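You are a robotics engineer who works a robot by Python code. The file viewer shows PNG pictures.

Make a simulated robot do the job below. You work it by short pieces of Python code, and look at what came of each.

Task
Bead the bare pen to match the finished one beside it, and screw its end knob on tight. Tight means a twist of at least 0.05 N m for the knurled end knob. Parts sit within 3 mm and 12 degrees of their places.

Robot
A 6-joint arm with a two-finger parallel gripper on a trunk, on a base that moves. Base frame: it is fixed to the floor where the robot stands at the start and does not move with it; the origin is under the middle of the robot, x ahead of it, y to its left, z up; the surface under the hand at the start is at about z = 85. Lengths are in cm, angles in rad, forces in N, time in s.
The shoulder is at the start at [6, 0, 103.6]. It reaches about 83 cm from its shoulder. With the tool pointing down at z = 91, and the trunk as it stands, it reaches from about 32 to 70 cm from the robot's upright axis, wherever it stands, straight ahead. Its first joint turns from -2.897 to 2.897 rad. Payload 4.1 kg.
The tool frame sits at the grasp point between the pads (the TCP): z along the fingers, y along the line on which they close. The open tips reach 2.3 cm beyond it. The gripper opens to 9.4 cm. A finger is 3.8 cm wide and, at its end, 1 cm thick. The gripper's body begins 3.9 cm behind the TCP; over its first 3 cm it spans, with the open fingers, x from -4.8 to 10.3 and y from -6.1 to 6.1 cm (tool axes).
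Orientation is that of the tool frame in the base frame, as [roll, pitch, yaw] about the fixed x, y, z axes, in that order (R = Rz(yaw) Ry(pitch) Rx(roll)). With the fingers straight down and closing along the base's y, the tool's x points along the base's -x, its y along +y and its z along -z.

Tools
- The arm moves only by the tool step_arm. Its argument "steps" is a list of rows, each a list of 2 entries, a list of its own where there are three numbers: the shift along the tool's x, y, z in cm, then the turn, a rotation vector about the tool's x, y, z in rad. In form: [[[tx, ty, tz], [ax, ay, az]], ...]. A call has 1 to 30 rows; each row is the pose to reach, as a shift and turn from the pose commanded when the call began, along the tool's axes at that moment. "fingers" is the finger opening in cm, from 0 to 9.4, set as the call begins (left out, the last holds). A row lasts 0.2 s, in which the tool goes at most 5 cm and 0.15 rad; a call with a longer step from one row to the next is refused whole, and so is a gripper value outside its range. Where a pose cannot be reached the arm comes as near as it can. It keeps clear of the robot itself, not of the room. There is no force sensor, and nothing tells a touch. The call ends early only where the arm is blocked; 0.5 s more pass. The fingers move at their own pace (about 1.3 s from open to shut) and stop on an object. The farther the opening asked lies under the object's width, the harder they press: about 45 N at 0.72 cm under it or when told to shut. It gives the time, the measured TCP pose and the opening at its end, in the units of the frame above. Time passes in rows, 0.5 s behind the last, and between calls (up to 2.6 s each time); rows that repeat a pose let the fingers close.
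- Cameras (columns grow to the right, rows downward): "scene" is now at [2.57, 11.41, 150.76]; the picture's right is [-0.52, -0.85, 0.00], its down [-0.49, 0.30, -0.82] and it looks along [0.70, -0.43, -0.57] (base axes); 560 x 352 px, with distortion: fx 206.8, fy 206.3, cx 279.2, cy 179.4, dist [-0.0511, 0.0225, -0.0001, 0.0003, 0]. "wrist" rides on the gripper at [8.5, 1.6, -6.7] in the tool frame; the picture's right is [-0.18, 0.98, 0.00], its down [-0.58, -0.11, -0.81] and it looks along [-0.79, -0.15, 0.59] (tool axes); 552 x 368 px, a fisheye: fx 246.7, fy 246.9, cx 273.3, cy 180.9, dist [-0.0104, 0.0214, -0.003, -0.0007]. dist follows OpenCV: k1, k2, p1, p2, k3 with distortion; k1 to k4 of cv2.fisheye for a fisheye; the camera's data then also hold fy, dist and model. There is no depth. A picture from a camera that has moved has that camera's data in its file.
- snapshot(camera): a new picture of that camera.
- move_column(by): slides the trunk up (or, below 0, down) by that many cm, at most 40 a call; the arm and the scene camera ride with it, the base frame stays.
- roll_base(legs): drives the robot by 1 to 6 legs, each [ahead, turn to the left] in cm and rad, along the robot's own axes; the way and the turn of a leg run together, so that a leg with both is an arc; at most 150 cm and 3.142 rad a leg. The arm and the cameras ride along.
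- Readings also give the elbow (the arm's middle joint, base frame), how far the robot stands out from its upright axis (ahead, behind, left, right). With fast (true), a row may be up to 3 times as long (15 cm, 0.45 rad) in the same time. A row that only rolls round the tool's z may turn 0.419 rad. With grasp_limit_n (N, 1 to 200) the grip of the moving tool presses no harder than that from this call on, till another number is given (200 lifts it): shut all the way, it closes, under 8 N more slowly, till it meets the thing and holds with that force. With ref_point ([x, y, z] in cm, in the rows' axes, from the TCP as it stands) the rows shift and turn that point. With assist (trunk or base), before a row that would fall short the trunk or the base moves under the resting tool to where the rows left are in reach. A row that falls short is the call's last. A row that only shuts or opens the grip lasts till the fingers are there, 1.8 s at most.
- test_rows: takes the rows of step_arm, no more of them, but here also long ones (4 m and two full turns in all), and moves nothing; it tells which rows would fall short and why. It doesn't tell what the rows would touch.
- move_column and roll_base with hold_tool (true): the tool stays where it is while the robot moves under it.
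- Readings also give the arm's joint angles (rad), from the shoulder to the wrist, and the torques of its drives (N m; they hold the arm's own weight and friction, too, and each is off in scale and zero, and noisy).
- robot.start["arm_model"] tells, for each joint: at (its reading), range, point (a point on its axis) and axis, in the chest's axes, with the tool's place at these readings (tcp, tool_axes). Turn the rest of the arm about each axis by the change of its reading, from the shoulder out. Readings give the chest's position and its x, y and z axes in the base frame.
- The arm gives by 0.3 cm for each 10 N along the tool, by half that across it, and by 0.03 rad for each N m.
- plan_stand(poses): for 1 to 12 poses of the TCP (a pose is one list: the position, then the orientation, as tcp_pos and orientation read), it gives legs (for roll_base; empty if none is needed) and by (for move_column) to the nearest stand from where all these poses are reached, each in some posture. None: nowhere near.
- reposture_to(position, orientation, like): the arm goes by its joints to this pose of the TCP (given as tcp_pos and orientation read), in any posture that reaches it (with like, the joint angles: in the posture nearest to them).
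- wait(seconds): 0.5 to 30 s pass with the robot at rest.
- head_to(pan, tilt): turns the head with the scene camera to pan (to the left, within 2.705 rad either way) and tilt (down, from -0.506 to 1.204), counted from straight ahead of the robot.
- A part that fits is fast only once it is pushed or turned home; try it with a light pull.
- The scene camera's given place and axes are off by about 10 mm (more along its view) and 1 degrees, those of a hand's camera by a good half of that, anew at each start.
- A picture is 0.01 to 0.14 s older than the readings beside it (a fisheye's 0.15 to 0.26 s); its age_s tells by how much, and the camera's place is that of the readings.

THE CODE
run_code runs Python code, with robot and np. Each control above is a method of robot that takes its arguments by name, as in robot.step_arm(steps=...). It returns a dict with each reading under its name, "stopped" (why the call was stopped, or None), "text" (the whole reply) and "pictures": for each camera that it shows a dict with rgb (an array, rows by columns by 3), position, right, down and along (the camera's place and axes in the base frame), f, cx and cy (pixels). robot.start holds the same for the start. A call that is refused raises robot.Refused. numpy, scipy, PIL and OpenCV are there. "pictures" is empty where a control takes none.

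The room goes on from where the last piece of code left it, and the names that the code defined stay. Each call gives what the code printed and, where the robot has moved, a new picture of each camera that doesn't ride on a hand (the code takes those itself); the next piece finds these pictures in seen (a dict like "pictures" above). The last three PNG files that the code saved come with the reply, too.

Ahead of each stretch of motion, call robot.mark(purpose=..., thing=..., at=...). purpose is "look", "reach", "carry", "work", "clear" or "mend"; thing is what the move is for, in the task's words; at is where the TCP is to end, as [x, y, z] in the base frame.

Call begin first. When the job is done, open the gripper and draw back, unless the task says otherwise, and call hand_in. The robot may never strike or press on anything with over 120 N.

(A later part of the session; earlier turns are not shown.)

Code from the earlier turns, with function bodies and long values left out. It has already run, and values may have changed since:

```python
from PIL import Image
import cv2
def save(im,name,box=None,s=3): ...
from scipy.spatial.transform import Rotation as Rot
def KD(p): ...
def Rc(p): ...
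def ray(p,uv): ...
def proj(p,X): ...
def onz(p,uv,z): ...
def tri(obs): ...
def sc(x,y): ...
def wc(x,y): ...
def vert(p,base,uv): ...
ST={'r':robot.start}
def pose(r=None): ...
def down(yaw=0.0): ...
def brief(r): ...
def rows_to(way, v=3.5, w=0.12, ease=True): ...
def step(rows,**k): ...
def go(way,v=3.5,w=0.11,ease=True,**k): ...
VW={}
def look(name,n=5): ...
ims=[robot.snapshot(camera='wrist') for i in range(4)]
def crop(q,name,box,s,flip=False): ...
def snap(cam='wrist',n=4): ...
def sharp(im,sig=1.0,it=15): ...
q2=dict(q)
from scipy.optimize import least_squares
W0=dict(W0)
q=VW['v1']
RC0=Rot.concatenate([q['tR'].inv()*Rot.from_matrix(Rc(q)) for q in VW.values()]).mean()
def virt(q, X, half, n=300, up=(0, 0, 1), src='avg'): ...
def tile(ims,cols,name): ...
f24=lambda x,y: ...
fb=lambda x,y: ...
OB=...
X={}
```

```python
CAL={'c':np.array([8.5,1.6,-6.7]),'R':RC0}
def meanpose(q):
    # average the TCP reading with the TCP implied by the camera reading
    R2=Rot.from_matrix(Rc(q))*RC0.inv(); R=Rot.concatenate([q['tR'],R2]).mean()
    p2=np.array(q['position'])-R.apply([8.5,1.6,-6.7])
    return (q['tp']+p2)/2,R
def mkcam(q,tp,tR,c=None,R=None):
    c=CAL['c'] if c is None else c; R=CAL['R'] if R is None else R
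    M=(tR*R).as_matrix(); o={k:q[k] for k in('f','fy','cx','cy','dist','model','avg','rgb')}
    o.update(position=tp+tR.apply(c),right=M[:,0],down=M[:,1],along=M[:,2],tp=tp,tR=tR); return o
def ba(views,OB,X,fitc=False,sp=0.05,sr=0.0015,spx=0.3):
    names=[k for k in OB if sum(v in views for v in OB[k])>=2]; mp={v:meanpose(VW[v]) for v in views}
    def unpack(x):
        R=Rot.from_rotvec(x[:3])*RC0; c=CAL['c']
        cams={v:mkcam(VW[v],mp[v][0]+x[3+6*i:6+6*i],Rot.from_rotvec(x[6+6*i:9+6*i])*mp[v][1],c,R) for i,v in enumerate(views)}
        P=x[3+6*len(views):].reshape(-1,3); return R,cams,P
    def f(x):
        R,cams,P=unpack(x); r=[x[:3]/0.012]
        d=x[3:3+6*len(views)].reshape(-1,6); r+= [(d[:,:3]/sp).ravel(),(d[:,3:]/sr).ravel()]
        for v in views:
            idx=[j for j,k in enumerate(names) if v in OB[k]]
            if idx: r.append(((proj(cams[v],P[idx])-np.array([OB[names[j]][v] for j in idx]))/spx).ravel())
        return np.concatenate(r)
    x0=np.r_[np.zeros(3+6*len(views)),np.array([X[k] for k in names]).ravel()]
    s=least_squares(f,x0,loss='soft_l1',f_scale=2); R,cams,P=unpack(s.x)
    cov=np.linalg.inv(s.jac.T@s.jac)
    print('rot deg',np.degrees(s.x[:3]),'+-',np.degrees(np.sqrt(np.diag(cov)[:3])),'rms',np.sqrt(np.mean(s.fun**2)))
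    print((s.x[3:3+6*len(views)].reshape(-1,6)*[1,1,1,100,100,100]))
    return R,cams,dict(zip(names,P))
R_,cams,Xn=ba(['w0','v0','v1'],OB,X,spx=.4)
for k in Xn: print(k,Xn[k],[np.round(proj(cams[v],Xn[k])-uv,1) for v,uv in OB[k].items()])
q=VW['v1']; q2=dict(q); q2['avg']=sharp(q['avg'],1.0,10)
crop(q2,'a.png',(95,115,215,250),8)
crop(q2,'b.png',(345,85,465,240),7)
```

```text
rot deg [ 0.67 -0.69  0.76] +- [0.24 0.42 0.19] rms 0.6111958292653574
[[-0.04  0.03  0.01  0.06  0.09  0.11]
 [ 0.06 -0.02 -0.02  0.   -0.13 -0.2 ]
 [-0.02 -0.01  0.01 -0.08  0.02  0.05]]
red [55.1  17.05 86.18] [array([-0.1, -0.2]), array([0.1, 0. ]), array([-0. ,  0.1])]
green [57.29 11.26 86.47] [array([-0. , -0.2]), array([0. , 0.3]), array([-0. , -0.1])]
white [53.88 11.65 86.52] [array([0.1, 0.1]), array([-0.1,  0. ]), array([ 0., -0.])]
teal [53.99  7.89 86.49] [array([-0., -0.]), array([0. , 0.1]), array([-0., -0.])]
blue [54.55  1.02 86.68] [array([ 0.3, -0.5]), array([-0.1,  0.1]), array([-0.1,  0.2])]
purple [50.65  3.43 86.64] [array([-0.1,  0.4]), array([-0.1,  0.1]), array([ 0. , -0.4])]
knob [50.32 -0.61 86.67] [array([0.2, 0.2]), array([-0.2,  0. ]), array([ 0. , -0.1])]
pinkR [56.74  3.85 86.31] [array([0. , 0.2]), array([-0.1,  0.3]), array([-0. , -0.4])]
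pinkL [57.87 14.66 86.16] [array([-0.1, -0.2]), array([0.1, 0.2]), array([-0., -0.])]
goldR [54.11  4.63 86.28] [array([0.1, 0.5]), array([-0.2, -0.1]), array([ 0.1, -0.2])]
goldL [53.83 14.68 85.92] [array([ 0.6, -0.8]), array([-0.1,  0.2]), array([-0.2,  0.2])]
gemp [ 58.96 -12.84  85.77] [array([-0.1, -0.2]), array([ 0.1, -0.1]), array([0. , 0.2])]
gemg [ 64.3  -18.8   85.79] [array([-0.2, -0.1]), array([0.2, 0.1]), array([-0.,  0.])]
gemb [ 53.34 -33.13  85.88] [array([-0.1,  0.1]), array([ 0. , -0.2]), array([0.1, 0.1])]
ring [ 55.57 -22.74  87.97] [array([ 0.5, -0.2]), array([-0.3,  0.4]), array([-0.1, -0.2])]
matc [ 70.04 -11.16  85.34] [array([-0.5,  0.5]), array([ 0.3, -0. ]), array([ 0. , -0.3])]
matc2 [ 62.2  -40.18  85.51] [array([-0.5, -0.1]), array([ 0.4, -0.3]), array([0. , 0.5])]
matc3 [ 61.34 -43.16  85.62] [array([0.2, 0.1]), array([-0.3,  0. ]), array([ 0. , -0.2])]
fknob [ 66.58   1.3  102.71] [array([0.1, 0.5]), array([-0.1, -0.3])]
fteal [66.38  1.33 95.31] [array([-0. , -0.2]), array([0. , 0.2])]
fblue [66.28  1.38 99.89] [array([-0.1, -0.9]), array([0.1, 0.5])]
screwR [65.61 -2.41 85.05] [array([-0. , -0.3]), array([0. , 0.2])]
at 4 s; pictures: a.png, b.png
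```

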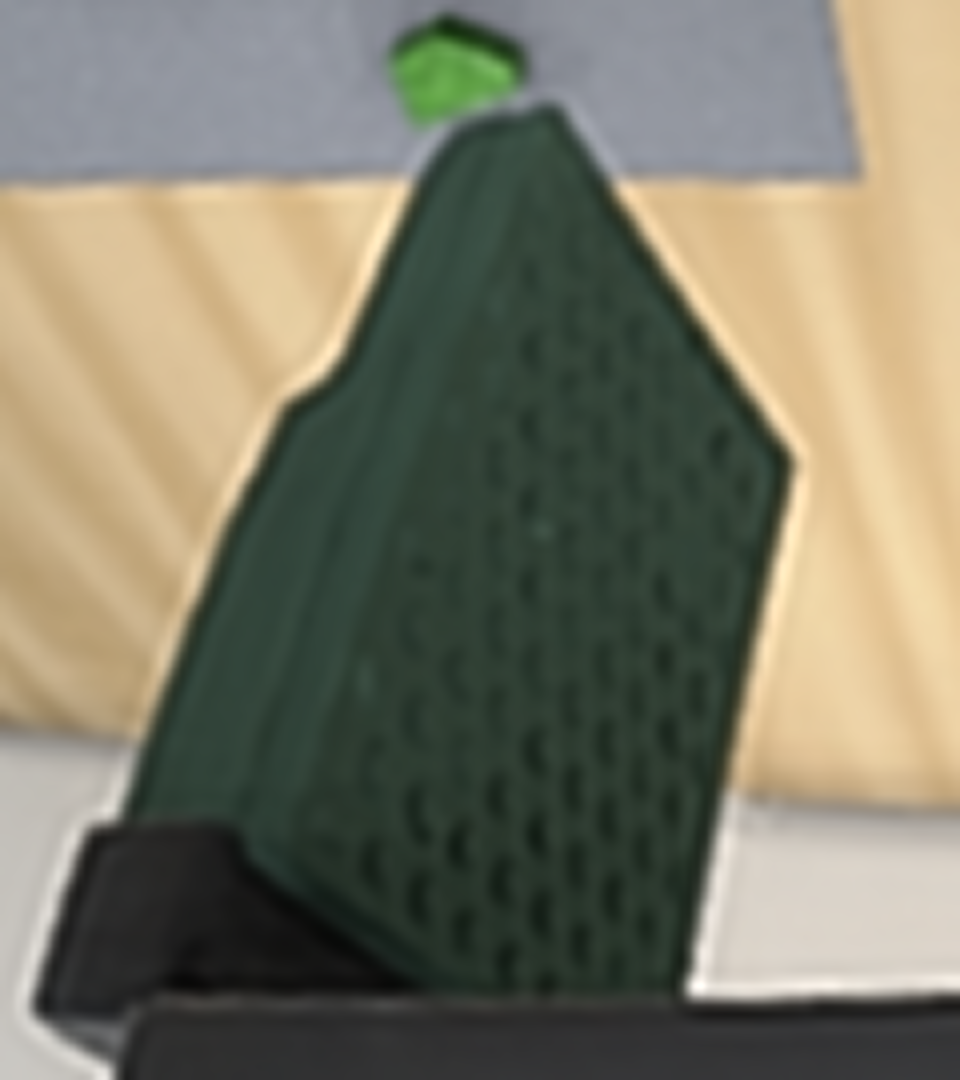

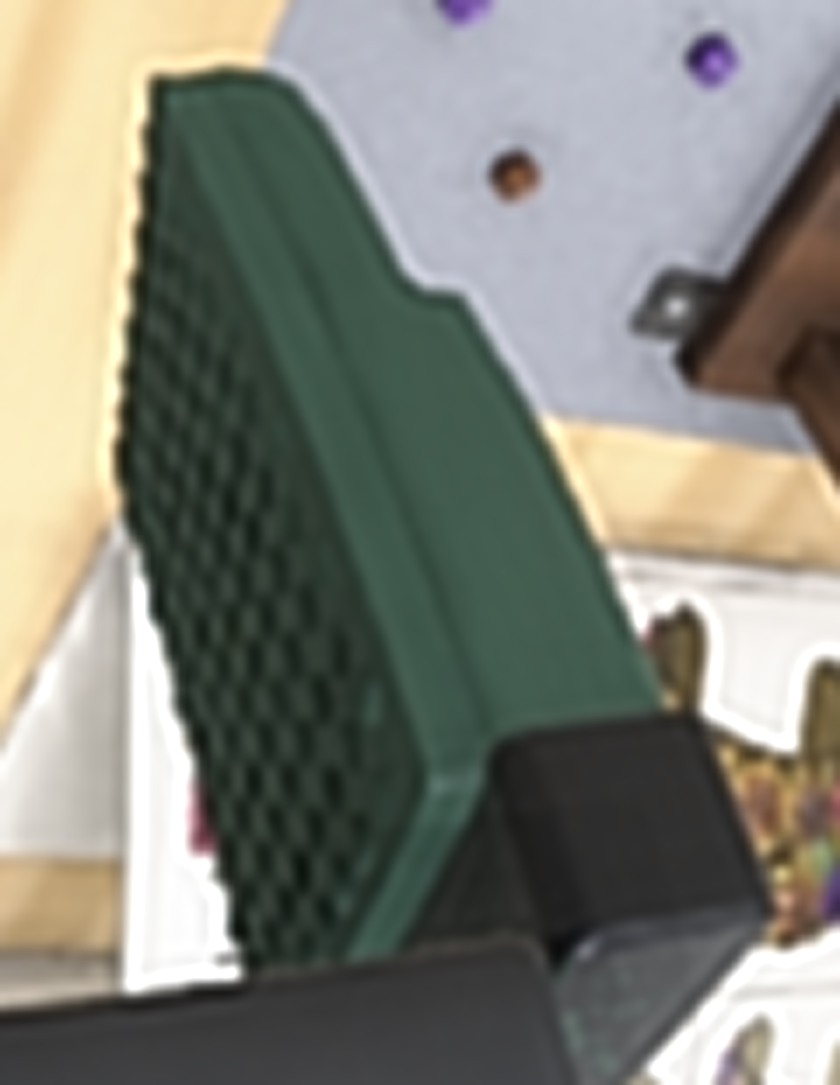

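```python
cf=lambda x0,y0,s:(lambda x,y:np.array([x0+(x+.5)/s-.5,y0+(y+.5)/s-.5]))
L=cf(95,115,8);Rr=cf(345,85,7)
FO=[((1,-4.71),L(556,101)),((-1,-4.71),L(798,462)),((1,4.71),Rr(149,71)),((-1,4.71),Rr(112,475))]
def toolcam(c,R): return mkcam(VW['v1'],np.zeros(3),Rot.identity(),c,R)
for R in (RC0,R_):
    def f(x):
        cam=toolcam(x[:3],R); return np.concatenate([proj(cam,[s*x[3],y,2.3])-uv for (s,y),uv in FO])
    s=least_squares(f,[8.5,1.6,-6.7,1.9]); print(s.x,s.fun)
def f(x):
    cam=toolcam(x[:3],Rot.from_rotvec(x[4:])*RC0); return np.concatenate([proj(cam,[s*x[3],y,2.3])-uv for (s,y),uv in FO]+[x[4:]/0.02*.4])
s=least_squares(f,[8.5,1.6,-6.7,1.9,0,0,0]); print(s.x[:4],np.degrees(s.x[4:]),s.fun)
```

```text
[ 8.02  1.87 -6.32  1.84] [ 0.07 -0.58 -0.21  0.12  0.11  0.43 -0.09  0.01]
[ 8.07  2.1  -6.18  1.85] [-0.33  0.    0.35 -0.07 -0.21  0.15  0.27 -0.12]
[ 8.03  1.96 -6.27  1.84] [ 0.19 -0.21  0.35] [-0.06 -0.19  0.05  0.19 -0.08  0.17  0.09 -0.17  0.07 -0.07  0.12]
at 4 s; pictures: none, as the robot has not moved
```

```python
FOB=[(s,np.sign(y),9.42,uv) for (s,y),uv in FO]
FLAT=[['matc','matc2','matc3'],['teal','blue','green'],['goldL','goldR'],['pinkL','pinkR']]
VERT=[['fknob','fteal','fblue']]
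PX={}
def ba(views,OB,X,sp=0.05,sr=0.0012,spx=0.3,show=True):
    names=[k for k in OB if sum(v in views for v in OB[k])>=2]; mp={v:meanpose(VW[v]) for v in views}
    ix={k:i for i,k in enumerate(names)}; N0=9; nv=len(views)
    vi={v:[j for j,k in enumerate(names) if v in OB[k]] for v in views}
    vo={v:np.array([OB[names[j]][v] for j in vi[v]]) for v in views}
    def unpack(x):
        R=Rot.from_rotvec(x[:3])*RC0; c=np.array([8.5,1.6,-6.7])+x[3:6]
        cams={v:mkcam(VW[v],mp[v][0]+x[N0+6*i:N0+3+6*i],Rot.from_rotvec(x[N0+3+6*i:N0+6+6*i])*mp[v][1],c,R) for i,v in enumerate(views)}
        P=x[N0+6*nv:].reshape(-1,3); return R,c,cams,P
    def f(x):
        R,c,cams,P=unpack(x); r=[x[:3]/0.012,x[3:6]/0.6,[x[6]/0.1,x[7]/0.06,x[8]/0.04]]
        d=x[N0:N0+6*nv].reshape(-1,6); r+= [(d[:,:3]/sp).ravel(),(d[:,3:]/sr).ravel()]
        for v in views:
            if vi[v]: r.append(((proj(cams[v],P[vi[v]])-vo[v])/PX.get(v,spx)).ravel())
        tc=toolcam(c,R)
        r.append(((proj(tc,[[s*(1.9+x[6]),sy*(g/2+x[7]),2.3+x[8]] for s,sy,g,uv in FOB])-np.array([o[3] for o in FOB]))/0.3).ravel())
        for g in FLAT:
            z=P[[ix[k] for k in g if k in ix],2]
            if len(z)>1: r.append((z-z.mean())/0.03)
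        for g in VERT:
            z=P[[ix[k] for k in g if k in ix],:2]
            if len(z)>1: r.append(((z-z.mean(0))/0.05).ravel())
        return np.concatenate(r)
    x0=np.r_[np.zeros(N0+6*nv),np.array([X[k] for k in names]).ravel()]
    s=least_squares(f,x0,loss='soft_l1',f_scale=2,x_scale='jac'); R,c,cams,P=unpack(s.x)
    cov=np.linalg.inv(s.jac.T@s.jac); sd=np.sqrt(np.diag(cov))
    CAL['c']=c;CAL['R']=R;CAL['f']=s.x[6:9]
    Xn=dict(zip(names,P))
    if show:
        print('rot deg',np.degrees(s.x[:3]),'+-',np.degrees(sd[:3]),'c',c,'+-',sd[3:6],'fing',s.x[6:9],'rms',np.sqrt(np.mean(s.fun**2)))
        for v,d in zip(views,s.x[N0:N0+6*nv].reshape(-1,6)*[1,1,1,100,100,100]): print(v,d)
        for i,k in enumerate(names): print(k,Xn[k],'+-',sd[N0+6*nv+3*i:][:3],'maxres',max(np.abs(proj(cams[v],Xn[k])-uv).max() for v,uv in OB[k].items() if v in views).round(1))
    return cams,Xn
PX.update(w0=.5,v0=.4,v1=.3)
CM,Xn=ba(['w0','v0','v1'],OB,Xn); X.update(Xn)
def ortho(cam,z,x0,x1,y0,y1,s=50):
    xs=np.arange(x1,x0,-1/s); ys=np.arange(y1,y0,-1/s)
    P=np.stack(np.broadcast_arrays(xs[:,None],ys[None,:],z),-1)
    uv=proj(cam,P.reshape(-1,3)).reshape(len(xs),len(ys),2).astype(np.float32)
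    im=np.clip(cv2.remap(cam['avg'].astype(np.float32),uv[...,0],uv[...,1],cv2.INTER_CUBIC),0,255).astype(np.uint8)
    for x in range(int(np.ceil(x0)),int(x1)+1): cv2.putText(im,str(x),(0,int((x1-x)*s)+4),0,.4,(0,0,0)); cv2.line(im,(20,int((x1-x)*s)),(28,int((x1-x)*s)),(0,0,0))
    for y in range(int(np.ceil(y0)),int(y1)+1): cv2.putText(im,str(y),(int((y1-y)*s)-6,12),0,.4,(0,0,0)); cv2.line(im,(int((y1-y)*s),14),(int((y1-y)*s),22),(0,0,0))
    return im
Image.fromarray(ortho(CM['v1'],85.5,47,63,-4,22)).save('a.png')
```

```text
rot deg [ 0.46 -0.66  0.61] +- [0.12 0.27 0.11] c [ 8.11  2.05 -6.23] +- [0.11 0.04 0.12] fing [-0.04  0.02 -0.  ] rms 0.651005458539182
w0 [-0.03  0.02  0.    0.05  0.06  0.03]
v0 [ 0.09 -0.02 -0.02  0.01 -0.1  -0.19]
v1 [-0.04 -0.    0.02 -0.07  0.02  0.08]
red [55.36 17.61 85.89] +- [0.19 0.12 0.24] maxres 0.2
green [57.54 11.84 86.2 ] +- [0.18 0.09 0.18] maxres 0.3
white [54.17 12.23 86.22] +- [0.18 0.09 0.21] maxres 0.1
teal [54.28  8.48 86.2 ] +- [0.17 0.09 0.18] maxres 0.2
blue [54.91  1.64 86.21] +- [0.17 0.08 0.18] maxres 0.7
purple [51.    4.02 86.28] +- [0.17 0.08 0.18] maxres 0.5
knob [50.67  0.   86.28] +- [0.17 0.08 0.17] maxres 0.2
pinkR [57.09  4.47 85.92] +- [0.18 0.08 0.19] maxres 0.4
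pinkL [58.11 15.21 85.92] +- [0.18 0.11 0.19] maxres 0.3
goldR [54.47  5.24 85.84] +- [0.17 0.08 0.19] maxres 0.5
goldL [54.03 15.19 85.82] +- [0.18 0.1  0.19] maxres 1.0
gemp [ 59.34 -12.19  85.27] +- [0.18 0.09 0.18] maxres 0.3
gemg [ 64.72 -18.15  85.26] +- [0.19 0.11 0.2 ] maxres 0.3
gemb [ 53.8  -32.53  85.27] +- [0.19 0.12 0.2 ] maxres 0.2
ring [ 56.   -22.11  87.43] +- [0.17 0.1  0.18] maxres 0.6
matc [ 70.42 -10.49  84.88] +- [0.21 0.1  0.21] maxres 0.5
matc2 [ 62.67 -39.56  84.88] +- [0.2  0.15 0.21] maxres 0.5
matc3 [ 61.9  -42.63  84.89] +- [0.2  0.16 0.21] maxres 0.3
fknob [ 66.76   1.92 102.36] +- [0.16 0.08 0.16] maxres 0.8
fteal [66.71  1.94 94.86] +- [0.16 0.08 0.18] maxres 0.4
fblue [66.69  1.96 99.37] +- [0.16 0.08 0.17] maxres 1.1
screwR [65.93 -1.75 84.62] +- [0.2  0.1  0.22] maxres 0.4
at 4 s; pictures: a.png
```

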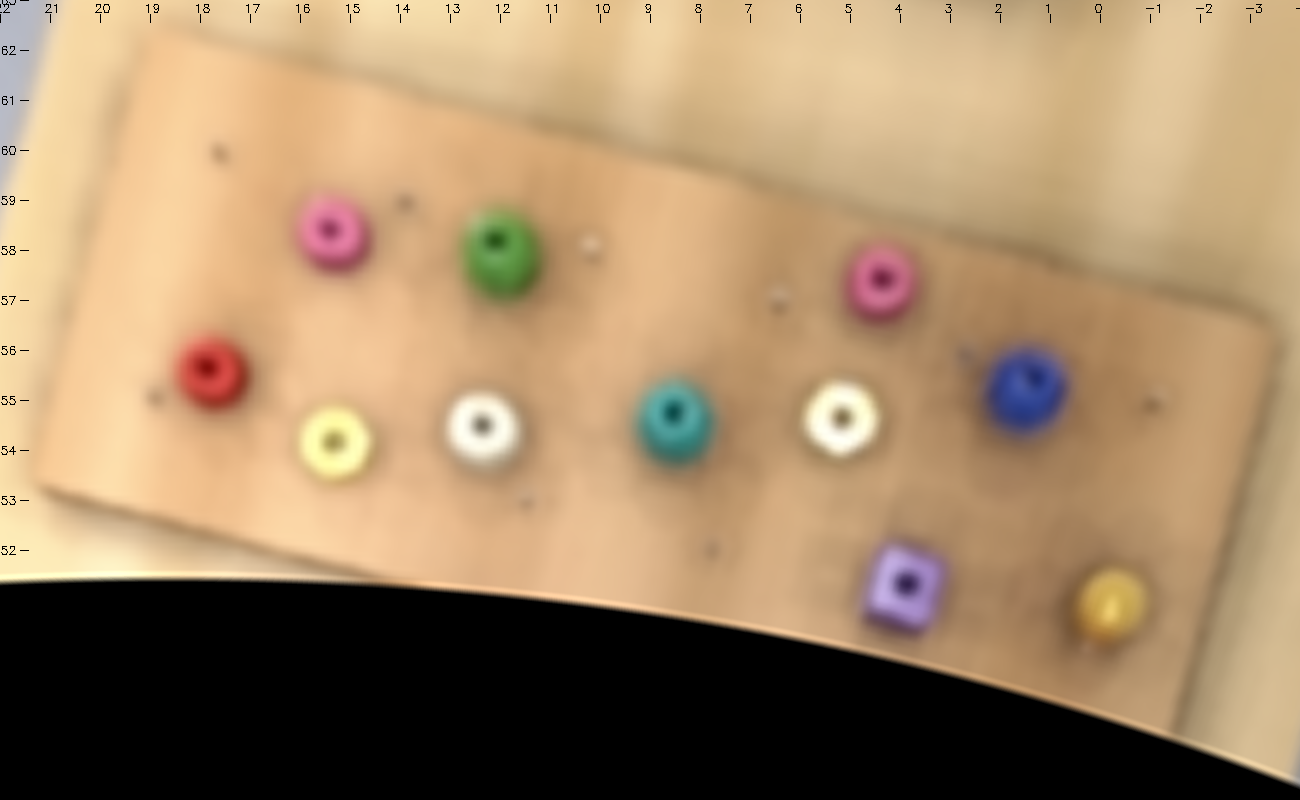

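```python
robot.mark(purpose='reach',thing='teal round bead',at=[54.3,8.5,88.0])
go([([54.3,8.5,92.5],down(0))],fingers=2.4)
q=look('v2',16)
save(q['rgb'],'a.png',None,2.4)
def cam(v):
    return CM[v] if v in CM else mkcam(VW[v],*meanpose(VW[v]))
c=cam('v2')
def cross(im,col=(255,0,0)):
    im=np.ascontiguousarray(np.clip(im,0,255).astype(np.uint8)); n=im.shape[0]
    cv2.drawMarker(im,(n//2,n//2),col,cv2.MARKER_CROSS,12,1); return im
tile([cross(virt(c,X[k],1.5,300)[0]) for k in ['red','goldL','pinkL','white','green','teal','goldR','pinkR','purple','blue','knob']],4,'b.png')
```

```text
t 5.9 tcp [54.28, 8.65, 92.54] ori [-3.141, -0.004, -3.141] gap 2.4 stopped None 
  q [-0.23, 0.281, 0.0, 2.121, -0.002, 0.744, 0.232] tau [-0.79, -11.16, 1.04, -5.57, 0.12, -0.02, 0.03] chest [11.84, 0.02, 103.48] base [11.94, -0.12, -0.001]
at 6 s; pictures: scene, a.png, b.png
```

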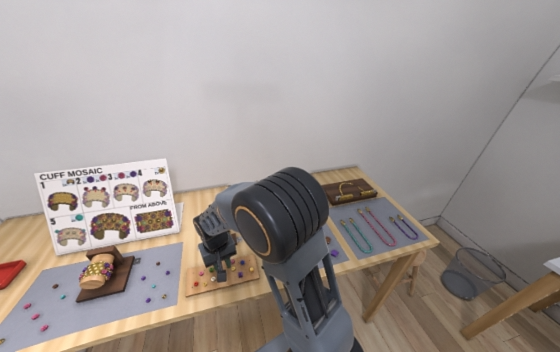

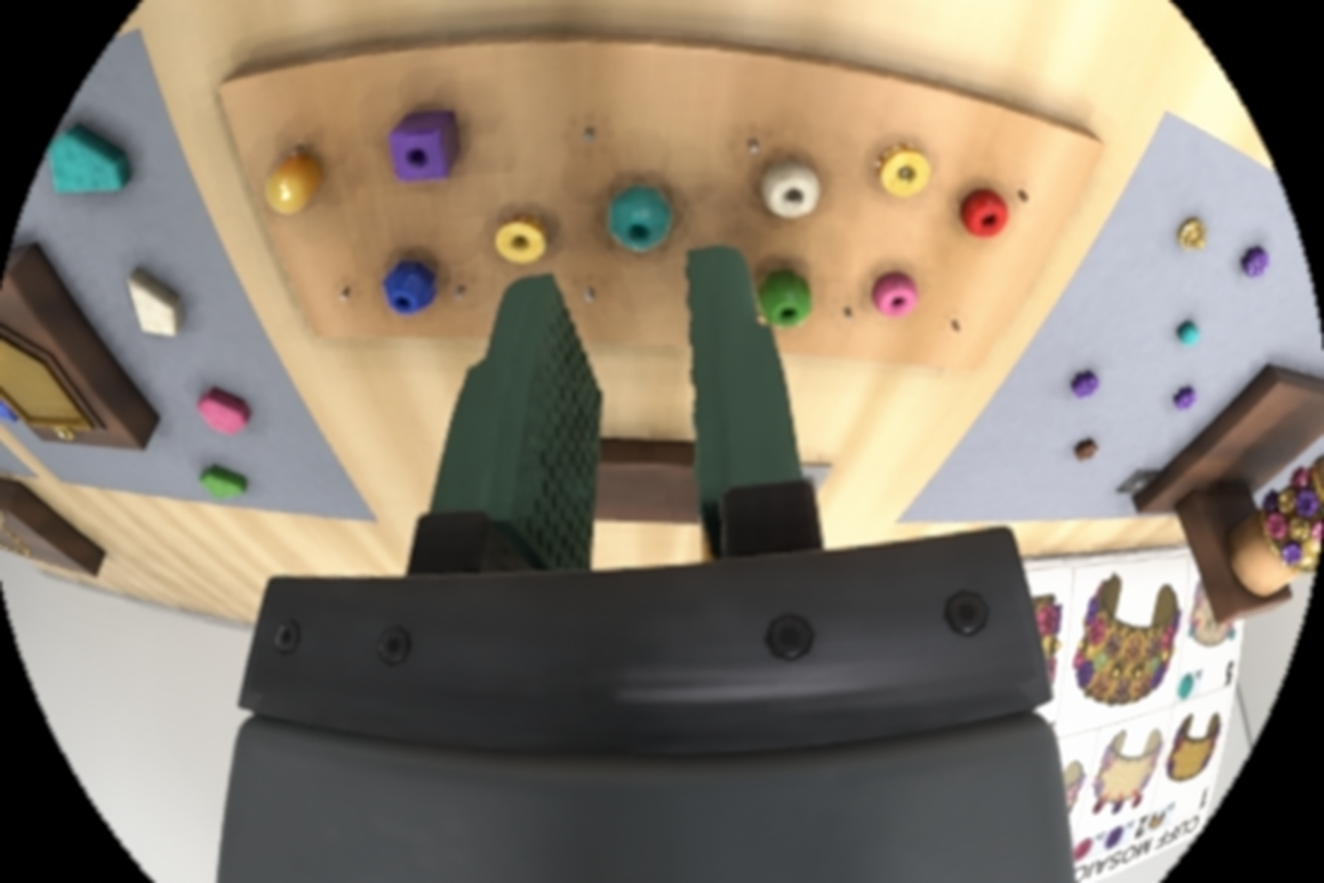

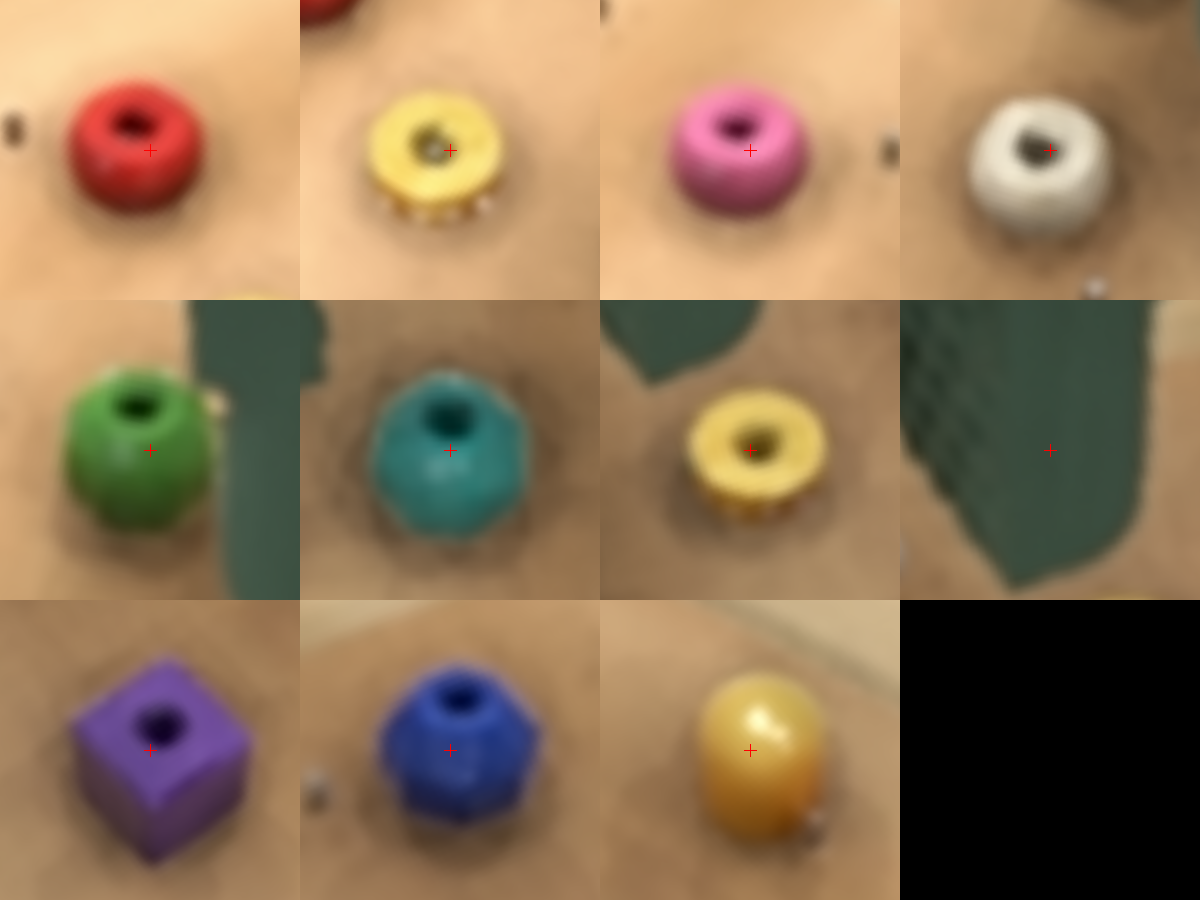

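```python
from scipy import ndimage as ndi
def lin(im): return (np.clip(im,0,255)/255.)**2.2
def silh(c,Xp,half=1.4,n=140,kind=None,thr=0.5):
    im,uv,P=virt(c,Xp,half,n)
    im=np.maximum(im,1); ch=im/im.sum(2,keepdims=True)
    yy,xx=np.mgrid[:n,:n]; rr=np.hypot(xx-n/2+.5,yy-n/2+.5)/(n/2)*half
    bg=np.median(ch[(rr>1.05)&(rr<1.35)],0); fg=np.median(ch[(rr<0.5)&(rr>0.25)],0)
    a=((ch-bg)@(fg-bg))/((fg-bg)@(fg-bg))
    m=ndi.binary_fill_holes((a>thr*0.8)&(rr<1.25)); lab,k=ndi.label(m); m=lab==np.bincount(lab[(rr<.5)&m]).argmax()
    cy,cx=ndi.center_of_mass(m)
    u=np.array([ndi.map_coordinates(uv[...,i],[[cy],[cx]],order=1)[0] for i in range(2)])
    vis=np.clip(im,0,255).astype(np.uint8).copy(); vis[m^ndi.binary_erosion(m)]=(255,255,255); cv2.drawMarker(vis,(int(cx+.5),int(cy+.5)),(255,255,0),cv2.MARKER_CROSS,8,1)
    return u,vis,np.sqrt(m.sum()/np.pi)*2*half/n*2
ims=[]
BE=['red','pinkL','white','green','teal','pinkR','purple','blue']
for v in ['w0','v0','v1','v2']:
    for k in BE:
        if v=='v2' and k=='pinkR': ims.append(np.zeros((140,140,3))); continue
        u,vis,d=silh(cam(v),X[k]); ims.append(vis); print(v,k,u,(u-OB[k][v]) if v in OB[k] else '',round(d,2))
        OB[k][v]=u
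tile(ims,8,'a.png')
q=VW['v2']; q2=dict(q); q2['avg']=sharp(q['avg'],1.0,10)
crop(q2,'b.png',(195,90,335,200),9)
```

```text
w0 red [479.05  98.16] [-0.45  0.16] 1.25
w0 pinkL [467.53 108.27] [0.03 0.27] 1.4
w0 white [463.    94.54] [-0.    0.54] 1.38
w0 green [457.27 107.57] [0.27 0.57] 1.41
w0 teal [448.94  95.3 ] [0.44 0.8 ] 1.44
w0 pinkR [428.54 105.63] [0.04 0.63] 1.34
w0 purple [434.39  81.93] [0.39 1.43] 1.52
w0 blue [419.59  98.55] [0.59 0.05] 1.44
v0 red [497.12  48.01] [0.12 0.18] 1.23
v0 pinkL [485.16  59.65] [0.66 0.56] 1.37
v0 white [479.64  40.7 ] [0.14 0.37] 1.38
v0 green [474.11  56.89] [0.86 0.72] 1.42
v0 teal [464.24  39.72] [0.99 0.63] 1.45
v0 pinkR [441.97  51.86] [0.39 0.7 ] 1.37
v0 purple [447.22  20.47] [1.06 0.97] 1.54
v0 blue [431.29  40.88] [0.54 0.55] 1.44
v1 red [369.96  29.69] [-0.11  0.04] 1.33
v1 pinkL [352.38  49.75] [ 0.02 -0.04] 1.41
v1 white [327.88  24.26] [ 0.1  -0.09] 1.44
v1 green [327.18  48.98] [0.25 0.05] 1.47
v1 teal [296.94  28.74] [0.01 0.1 ] 1.5
v1 pinkR [268.48  52.91] [-0.16 -0.02] 1.46
v1 purple [254.06  10.85] [0.13 0.21] 1.69
v1 blue [242.66  43.03] [0.16 0.1 ] 1.52
v2 red [409.66  88.39]  1.32
v2 pinkL [372.69 122.5 ]  1.36
v2 white [329.51  79.  ]  1.41
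v2 green [326.46 124.36]  1.54
v2 teal [266.19  90.35]  1.59
v2 purple [175.46  61.04]  1.69
v2 blue [170.28 119.49]  1.53
at 6 s; pictures: a.png, b.png
```

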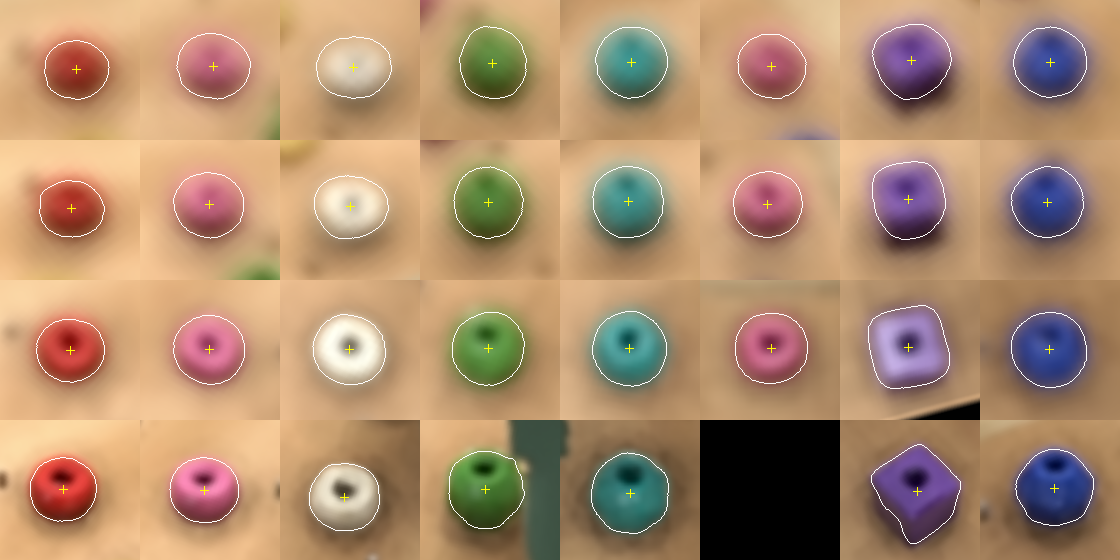

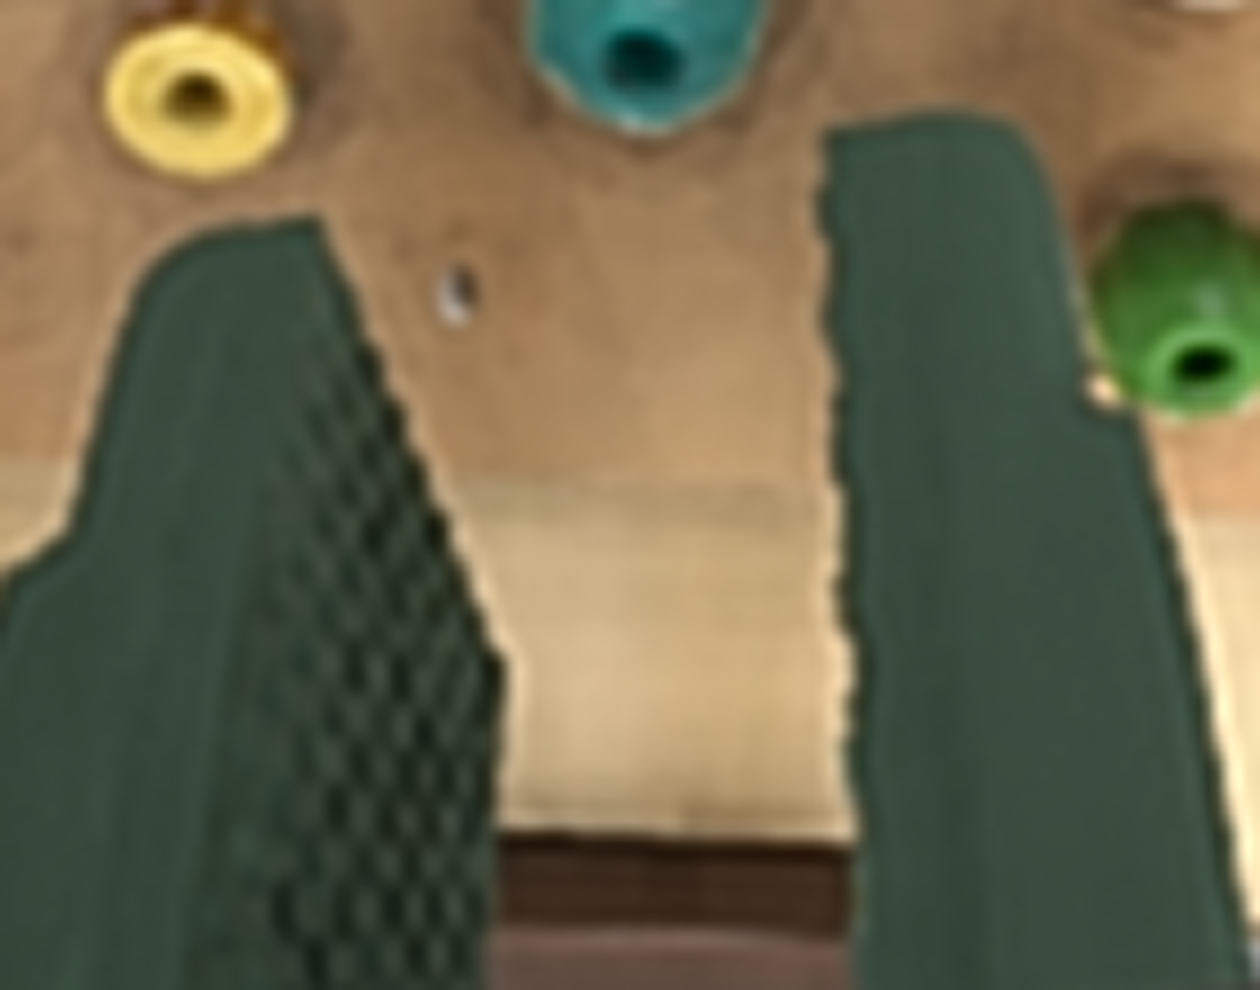

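```python
f24=cf(0,0,2.4); fb=cf(200,0,7); c9=cf(195,90,9)
FOB+= [(1,-1,2.4,c9(320,212)),(-1,-1,2.4,c9(508,660)),(1,1,2.4,c9(820,126))]
for k,u in {'gemp':(224,410),'gemg':(224,481),'matc':(377,520),'knob':(293,182),'goldR':(521,238),'goldL':(903,171)}.items(): OB[k]['v2']=f24(*u)
pins={'p1':((615,77),(589,132)),'p2':((840,101),(753,145)),'p3':((1254,186),(1022,194)),'p4':((1184,418),(955,324)),'p5':((996,385),(848,312)),'p6':((588,340),(590,293)),'p7':((372,323),(460,291)),'p8':((165,322),(346,292)),
 'bc1':((1383,97),(1102,140))}
for k,(a,b) in pins.items():
    OB[k]={'v1':fb(*a),'v2':f24(*b)}; X[k]=tri([(cam(v),u) for v,u in OB[k].items()])[0]
FLAT[:]=[['matc','matc2','matc3'],['goldL','goldR'],['pinkL','pinkR'],['p%d'%i for i in range(1,9)]]
OB['green'].pop('v2')
PX.update(w0=.6,v0=.5,v1=.3,v2=.35)
CM,Xn=ba(['w0','v0','v1','v2'],OB,X); X.update(Xn)
c=cam('v2'); c2=dict(c); c2['avg']=sharp(c['avg'],1.0,10)
tile([cross(virt(c2,X[k],1.2,300)[0]) for k in ['teal','white','pinkL','purple','blue','knob','p1','p2','p3','p4','p6','bc1']],4,'b.png')
```

```text
rot deg [ 0.31 -0.41  0.46] +- [0.09 0.16 0.1 ] c [ 8.13  2.01 -6.34] +- [0.04 0.02 0.06] fing [-0.05  0.05 -0.  ] rms 0.6733500358407861
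w0 [-0.03  0.01  0.02  0.07  0.03  0.03]
v0 [ 0.09 -0.01 -0.03 -0.02 -0.1  -0.13]
v1 [-0.07  0.    0.01 -0.05  0.05  0.04]
v2 [ 0.02 -0.01  0.01 -0.02  0.   -0.01]
red [55.07 17.61 86.18] +- [0.1  0.08 0.15] maxres 0.4
green [57.24 11.92 86.53] +- [0.11 0.07 0.17] maxres 0.2
white [53.92 12.3  86.34] +- [0.09 0.05 0.15] maxres 0.4
teal [53.99  8.55 86.53] +- [0.08 0.05 0.12] maxres 0.2
blue [54.62  1.77 86.58] +- [0.08 0.05 0.1 ] maxres 0.2
purple [50.72  4.13 86.66] +- [0.07 0.05 0.1 ] maxres 0.6
knob [50.45  0.08 86.38] +- [0.07 0.06 0.09] maxres 0.4
pinkR [56.81  4.55 86.22] +- [0.09 0.06 0.12] maxres 0.2
pinkL [57.78 15.25 86.22] +- [0.1  0.06 0.12] maxres 0.2
goldR [54.22  5.29 86.05] +- [0.08 0.05 0.11] maxres 0.8
goldL [53.77 15.22 86.03] +- [0.08 0.06 0.11] maxres 0.9
gemp [ 59.17 -12.08  85.23] +- [0.09 0.07 0.1 ] maxres 0.4
gemg [ 64.59 -18.03  85.17] +- [0.11 0.09 0.11] maxres 0.4
gemb [ 53.69 -32.45  85.22] +- [0.12 0.11 0.15] maxres 0.2
ring [ 55.87 -22.01  87.41] +- [0.1  0.08 0.12] maxres 0.6
matc [ 70.26 -10.35  84.83] +- [0.12 0.08 0.12] maxres 0.6
matc2 [ 62.52 -39.39  84.82] +- [0.14 0.13 0.12] maxres 0.6
matc3 [ 61.78 -42.49  84.83] +- [0.13 0.13 0.12] maxres 0.2
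fknob [ 66.53   2.01 102.42] +- [0.11 0.06 0.1 ] maxres 0.9
fteal [66.49  2.04 94.9 ] +- [0.11 0.06 0.12] maxres 0.4
fblue [66.48  2.04 99.39] +- [0.11 0.06 0.11] maxres 1.2
screwR [65.68 -1.62 84.66] +- [0.14 0.07 0.17] maxres 0.3
p1 [51.69  7.83 85.99] +- [0.07 0.05 0.1 ] maxres 0.1
p2 [52.7  11.5  85.99] +- [0.07 0.05 0.1 ] maxres 0.6
p3 [54.64 18.83 85.98] +- [0.08 0.07 0.1 ] maxres 0.3
p4 [59.47 17.56 85.98] +- [0.09 0.07 0.1 ] maxres 0.1
p5 [58.51 13.89 85.99] +- [0.09 0.06 0.1 ] maxres 0.1
p6 [56.57  6.53 85.98] +- [0.08 0.05 0.1 ] maxres 0.2
p7 [55.55  2.82 85.99] +- [0.08 0.06 0.1 ] maxres 0.4
p8 [54.58 -0.83 85.98] +- [0.08 0.07 0.1 ] maxres 0.1
bc1 [53.09 21.46 85.51] +- [0.1  0.11 0.17] maxres 0.2
at 6 s; pictures: b.png
```

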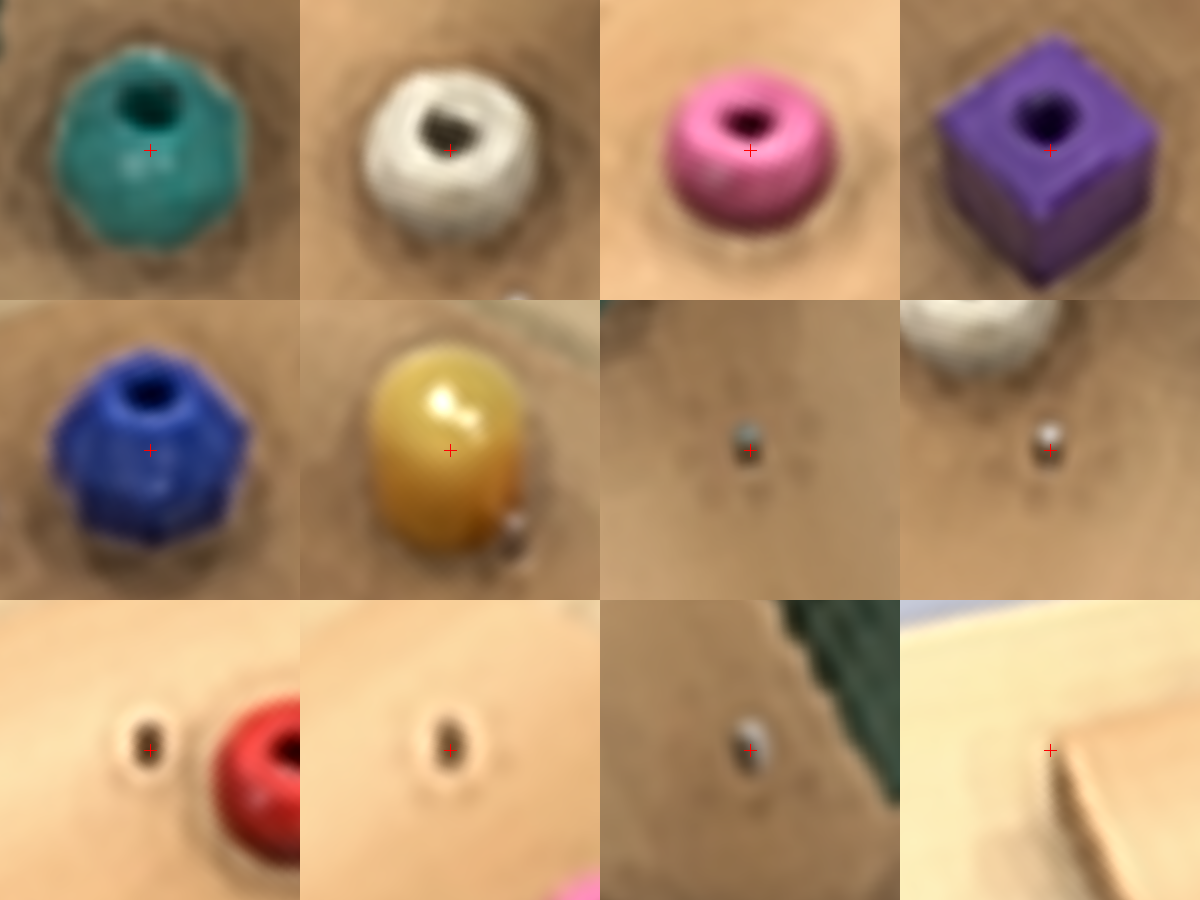

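```python
def pose(r=None):
    if r is None and ST.get('est') is not None and ST['est'][0] is ST['r']: return ST['est'][1],ST['est'][2]
    r=r or ST['r']; return np.array(r['tcp_pos'],float),Rot.from_euler('xyz',r['orientation'])
def look(name,n=8):
    q=snap('wrist',n); q['r']=ST['r']; q['tp'],q['tR']=pose(ST['r']); VW[name]=q; return q
def setest(c): ST['est']=(ST['r'],np.array(c['tp']),c['tR']); print('est',c['tp'],c['tR'].as_euler('xyz')*100)
setest(CM['v2'])
robot.mark(purpose='reach',thing='teal round bead',at=[54.0,8.55,88.35])
go([([54.0,8.55,88.35],down(0))],v=1.6)
q=look('v3',12); c=cam('v3'); print(c['tp'])
save(q['rgb'],'a.png',None,2.4)
ims=[];
for k in ['red','pinkL','white','teal','purple','blue','p1','p3']:
    ims.append(cross(virt(c,X[k],1.5,300)[0]))
tile(ims,4,'b.png')
```

```text
est [54.36  8.57 92.49] [-314.05   -0.3   314.15]
t 7.2 tcp [53.96, 8.51, 88.32] ori [-3.141, -0.002, -3.141] gap 2.41 stopped None 
  q [-0.232, 0.372, 0.0, 2.154, -0.002, 0.62, 0.236] tau [-0.06, -11.62, 1.04, -4.79, 0.07, 0.08, 0.0] chest [11.84, 0.03, 103.49] base [11.94, -0.12, -0.001]
[53.96  8.44 88.31]
at 7 s; pictures: scene, a.png, b.png
```

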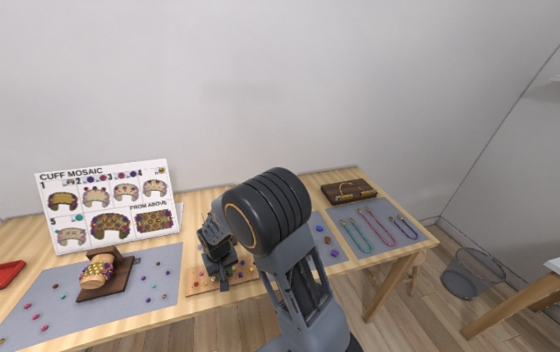

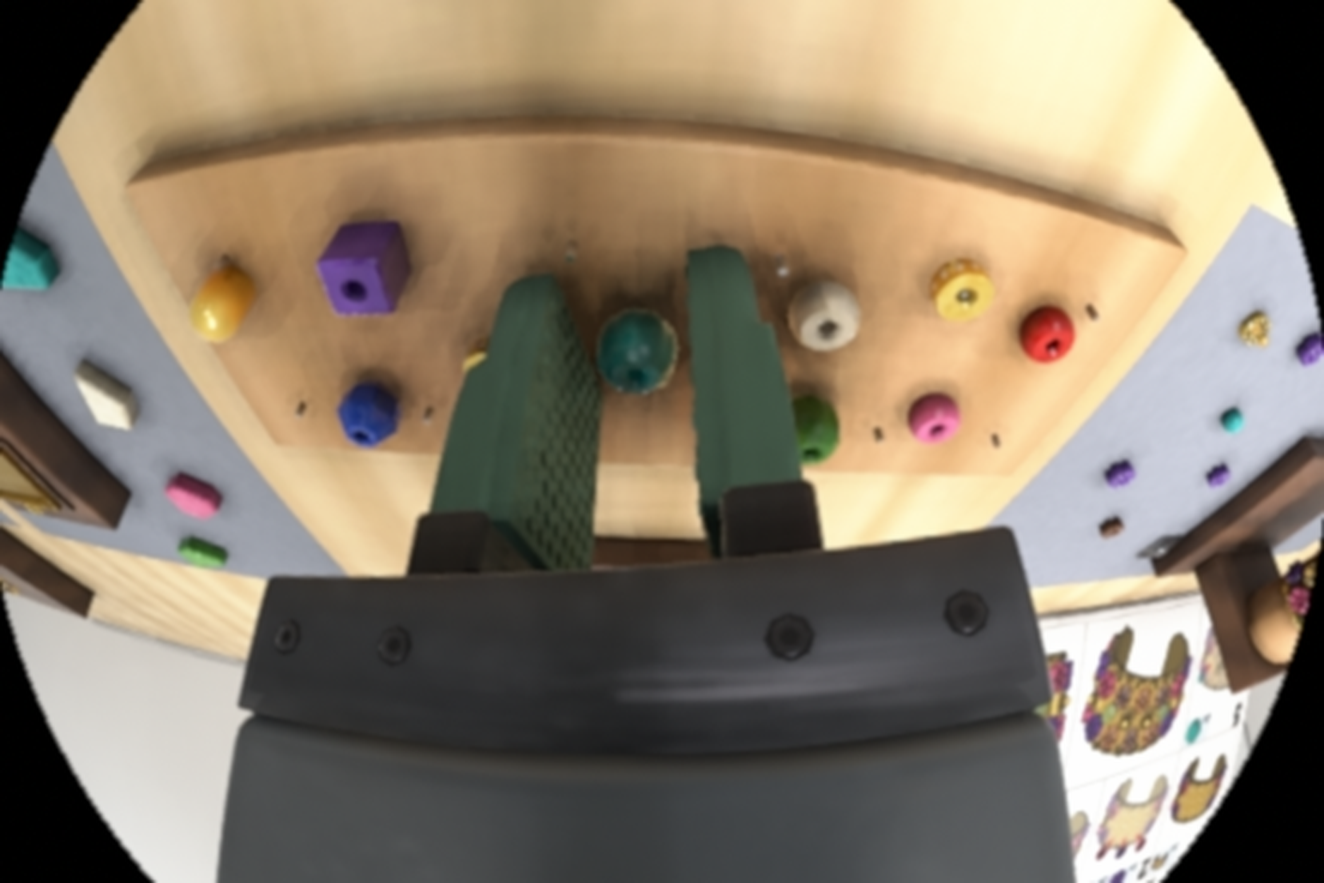

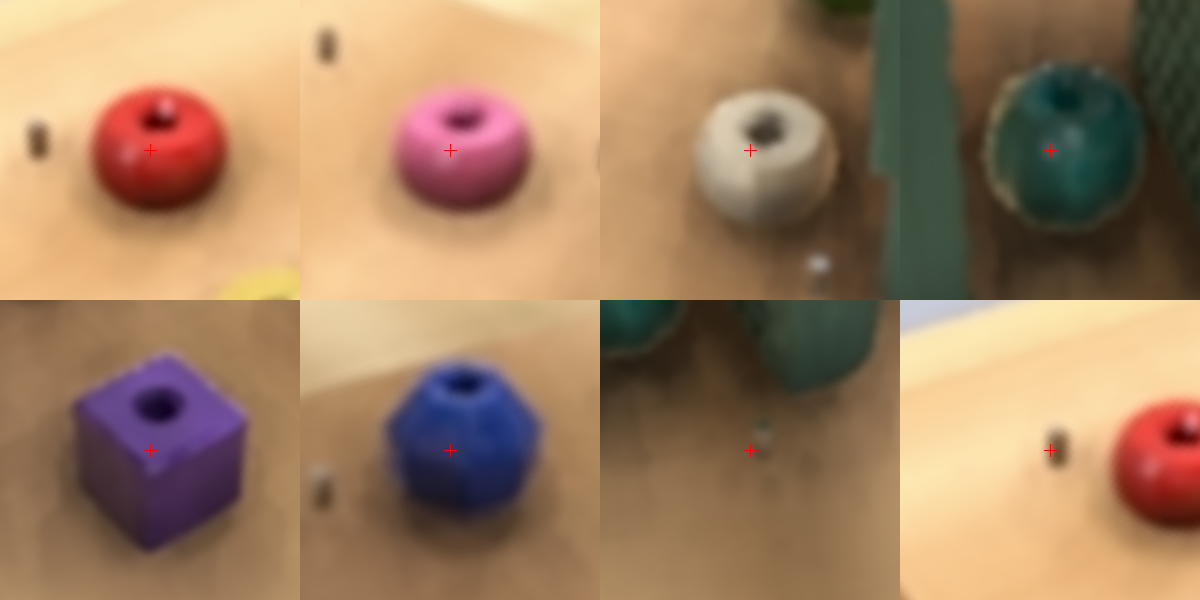

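```python
for k,u in {'gemp':(194,496),'gemg':(204,552),'knob':(222,303),'goldL':(963,289),'p1':(571,252),'p2':(783,267),'p3':(1092,311),'p4':(995,440),'p5':(878,434),'p7':(428,413),'p8':(301,408),'bc1':(1186,247)}.items(): OB[k]['v3']=f24(*u)
ims=[]
for k in ['red','pinkL','blue']:
    u,vis,d=silh(cam('v3'),X[k]); OB[k]['v3']=u; ims.append(vis)
OB['teal']['v3']=f24(637,352); OB['white']['v3']=f24(824,315); OB['purple']['v3']=f24(364,268)
PX['v3']=.4
CM,Xn=ba(['w0','v0','v1','v2','v3'],OB,X); X.update(Xn)
c=CM['v3']; setest(c)
print('teal in tool',c['tR'].inv().apply(X['teal']-c['tp']))
Z=[[0,0,0],[0,0,0]]
step([Z],fingers=0,grasp_limit_n=12)
q=look('v3b',12)
q2=dict(q); q2['avg']=sharp(q['avg'],1.0,8)
a=crop(dict(avg=sharp(VW['v3']['avg'],1.0,8)*1.5),'a.png',(230,105,300,185),9)
b=crop(dict(avg=q2['avg']*1.5),'a.png',(230,105,300,185),9)
tile([a,b],2,'a.png')
```

```text
rot deg [ 0.38 -0.46  0.48] +- [0.08 0.14 0.09] c [ 8.14  2.02 -6.33] +- [0.04 0.02 0.05] fing [-0.05  0.05 -0.  ] rms 0.7341802148439877
w0 [-0.03  0.01  0.02  0.06  0.03  0.05]
v0 [ 0.08 -0.01 -0.03 -0.02 -0.1  -0.1 ]
v1 [-0.08 -0.02  0.   -0.09  0.06  0.06]
v2 [ 0.01 -0.06  0.03 -0.03 -0.01 -0.03]
v3 [ 0.02  0.08 -0.03  0.03  0.01 -0.02]
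red [55.05 17.54 86.23] +- [0.08 0.06 0.1 ] maxres 0.6
green [57.24 11.86 86.52] +- [0.1  0.06 0.17] maxres 0.2
white [54.01 12.25 86.16] +- [0.08 0.05 0.1 ] maxres 0.9
teal [53.99  8.49 86.56] +- [0.07 0.04 0.09] maxres 0.2
blue [54.6   1.72 86.64] +- [0.06 0.05 0.08] maxres 0.4
purple [50.74  4.04 86.56] +- [0.06 0.05 0.09] maxres 0.9
knob [50.45  0.04 86.44] +- [0.05 0.05 0.08] maxres 0.4
pinkR [56.8   4.49 86.24] +- [0.07 0.05 0.1 ] maxres 0.3
pinkL [57.78 15.18 86.25] +- [0.08 0.05 0.09] maxres 0.3
goldR [54.24  5.22 86.03] +- [0.07 0.05 0.09] maxres 0.8
goldL [53.77 15.19 86.01] +- [0.07 0.05 0.09] maxres 1.0
gemp [ 59.15 -12.11  85.32] +- [0.07 0.07 0.09] maxres 0.3
gemg [ 64.57 -18.06  85.26] +- [0.09 0.08 0.1 ] maxres 0.3
gemb [ 53.67 -32.46  85.31] +- [0.11 0.11 0.14] maxres 0.2
ring [ 55.86 -22.04  87.47] +- [0.09 0.08 0.12] maxres 0.6
matc [ 70.22 -10.39  84.92] +- [0.1  0.07 0.11] maxres 0.6
matc2 [ 62.5  -39.41  84.91] +- [0.13 0.12 0.11] maxres 0.5
matc3 [ 61.77 -42.51  84.92] +- [0.13 0.13 0.11] maxres 0.3
fknob [ 66.52   1.98 102.43] +- [0.11 0.06 0.09] maxres 0.9
fteal [66.48  2.   94.92] +- [0.1  0.06 0.12] maxres 0.3
fblue [66.47  2.   99.41] +- [0.11 0.06 0.1 ] maxres 1.2
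screwR [65.68 -1.68 84.7 ] +- [0.13 0.07 0.17] maxres 0.3
p1 [51.68  7.78 86.09] +- [0.06 0.04 0.08] maxres 0.5
p2 [52.68 11.45 86.1 ] +- [0.06 0.04 0.08] maxres 0.7
p3 [54.59 18.74 86.07] +- [0.07 0.06 0.08] maxres 0.4
p4 [59.42 17.46 86.07] +- [0.08 0.06 0.08] maxres 0.2
p5 [58.46 13.81 86.07] +- [0.07 0.05 0.08] maxres 0.2
p6 [56.53  6.48 86.06] +- [0.07 0.05 0.08] maxres 0.3
p7 [55.51  2.79 86.07] +- [0.07 0.05 0.08] maxres 0.3
p8 [54.54 -0.86 86.07] +- [0.06 0.06 0.08] maxres 0.2
bc1 [53.04 21.3  85.67] +- [0.07 0.09 0.11] maxres 0.3
est [53.98  8.51 88.29] [ 314.15   -0.11 -314.16]
teal in tool [-0.01 -0.03  1.72]
t 8.5 tcp [53.82, 8.55, 88.29] ori [-3.141, -0.002, -3.141] gap 1.58 stopped None 
  q [-0.232, 0.37, 0.0, 2.157, -0.002, 0.618, 0.234] tau [-0.46, -12.2, 0.94, -4.97, 0.06, 0.11, 0.01] chest [11.85, 0.03, 103.48] base [11.94, -0.12, -0.001]
at 9 s; pictures: scene, a.png
```

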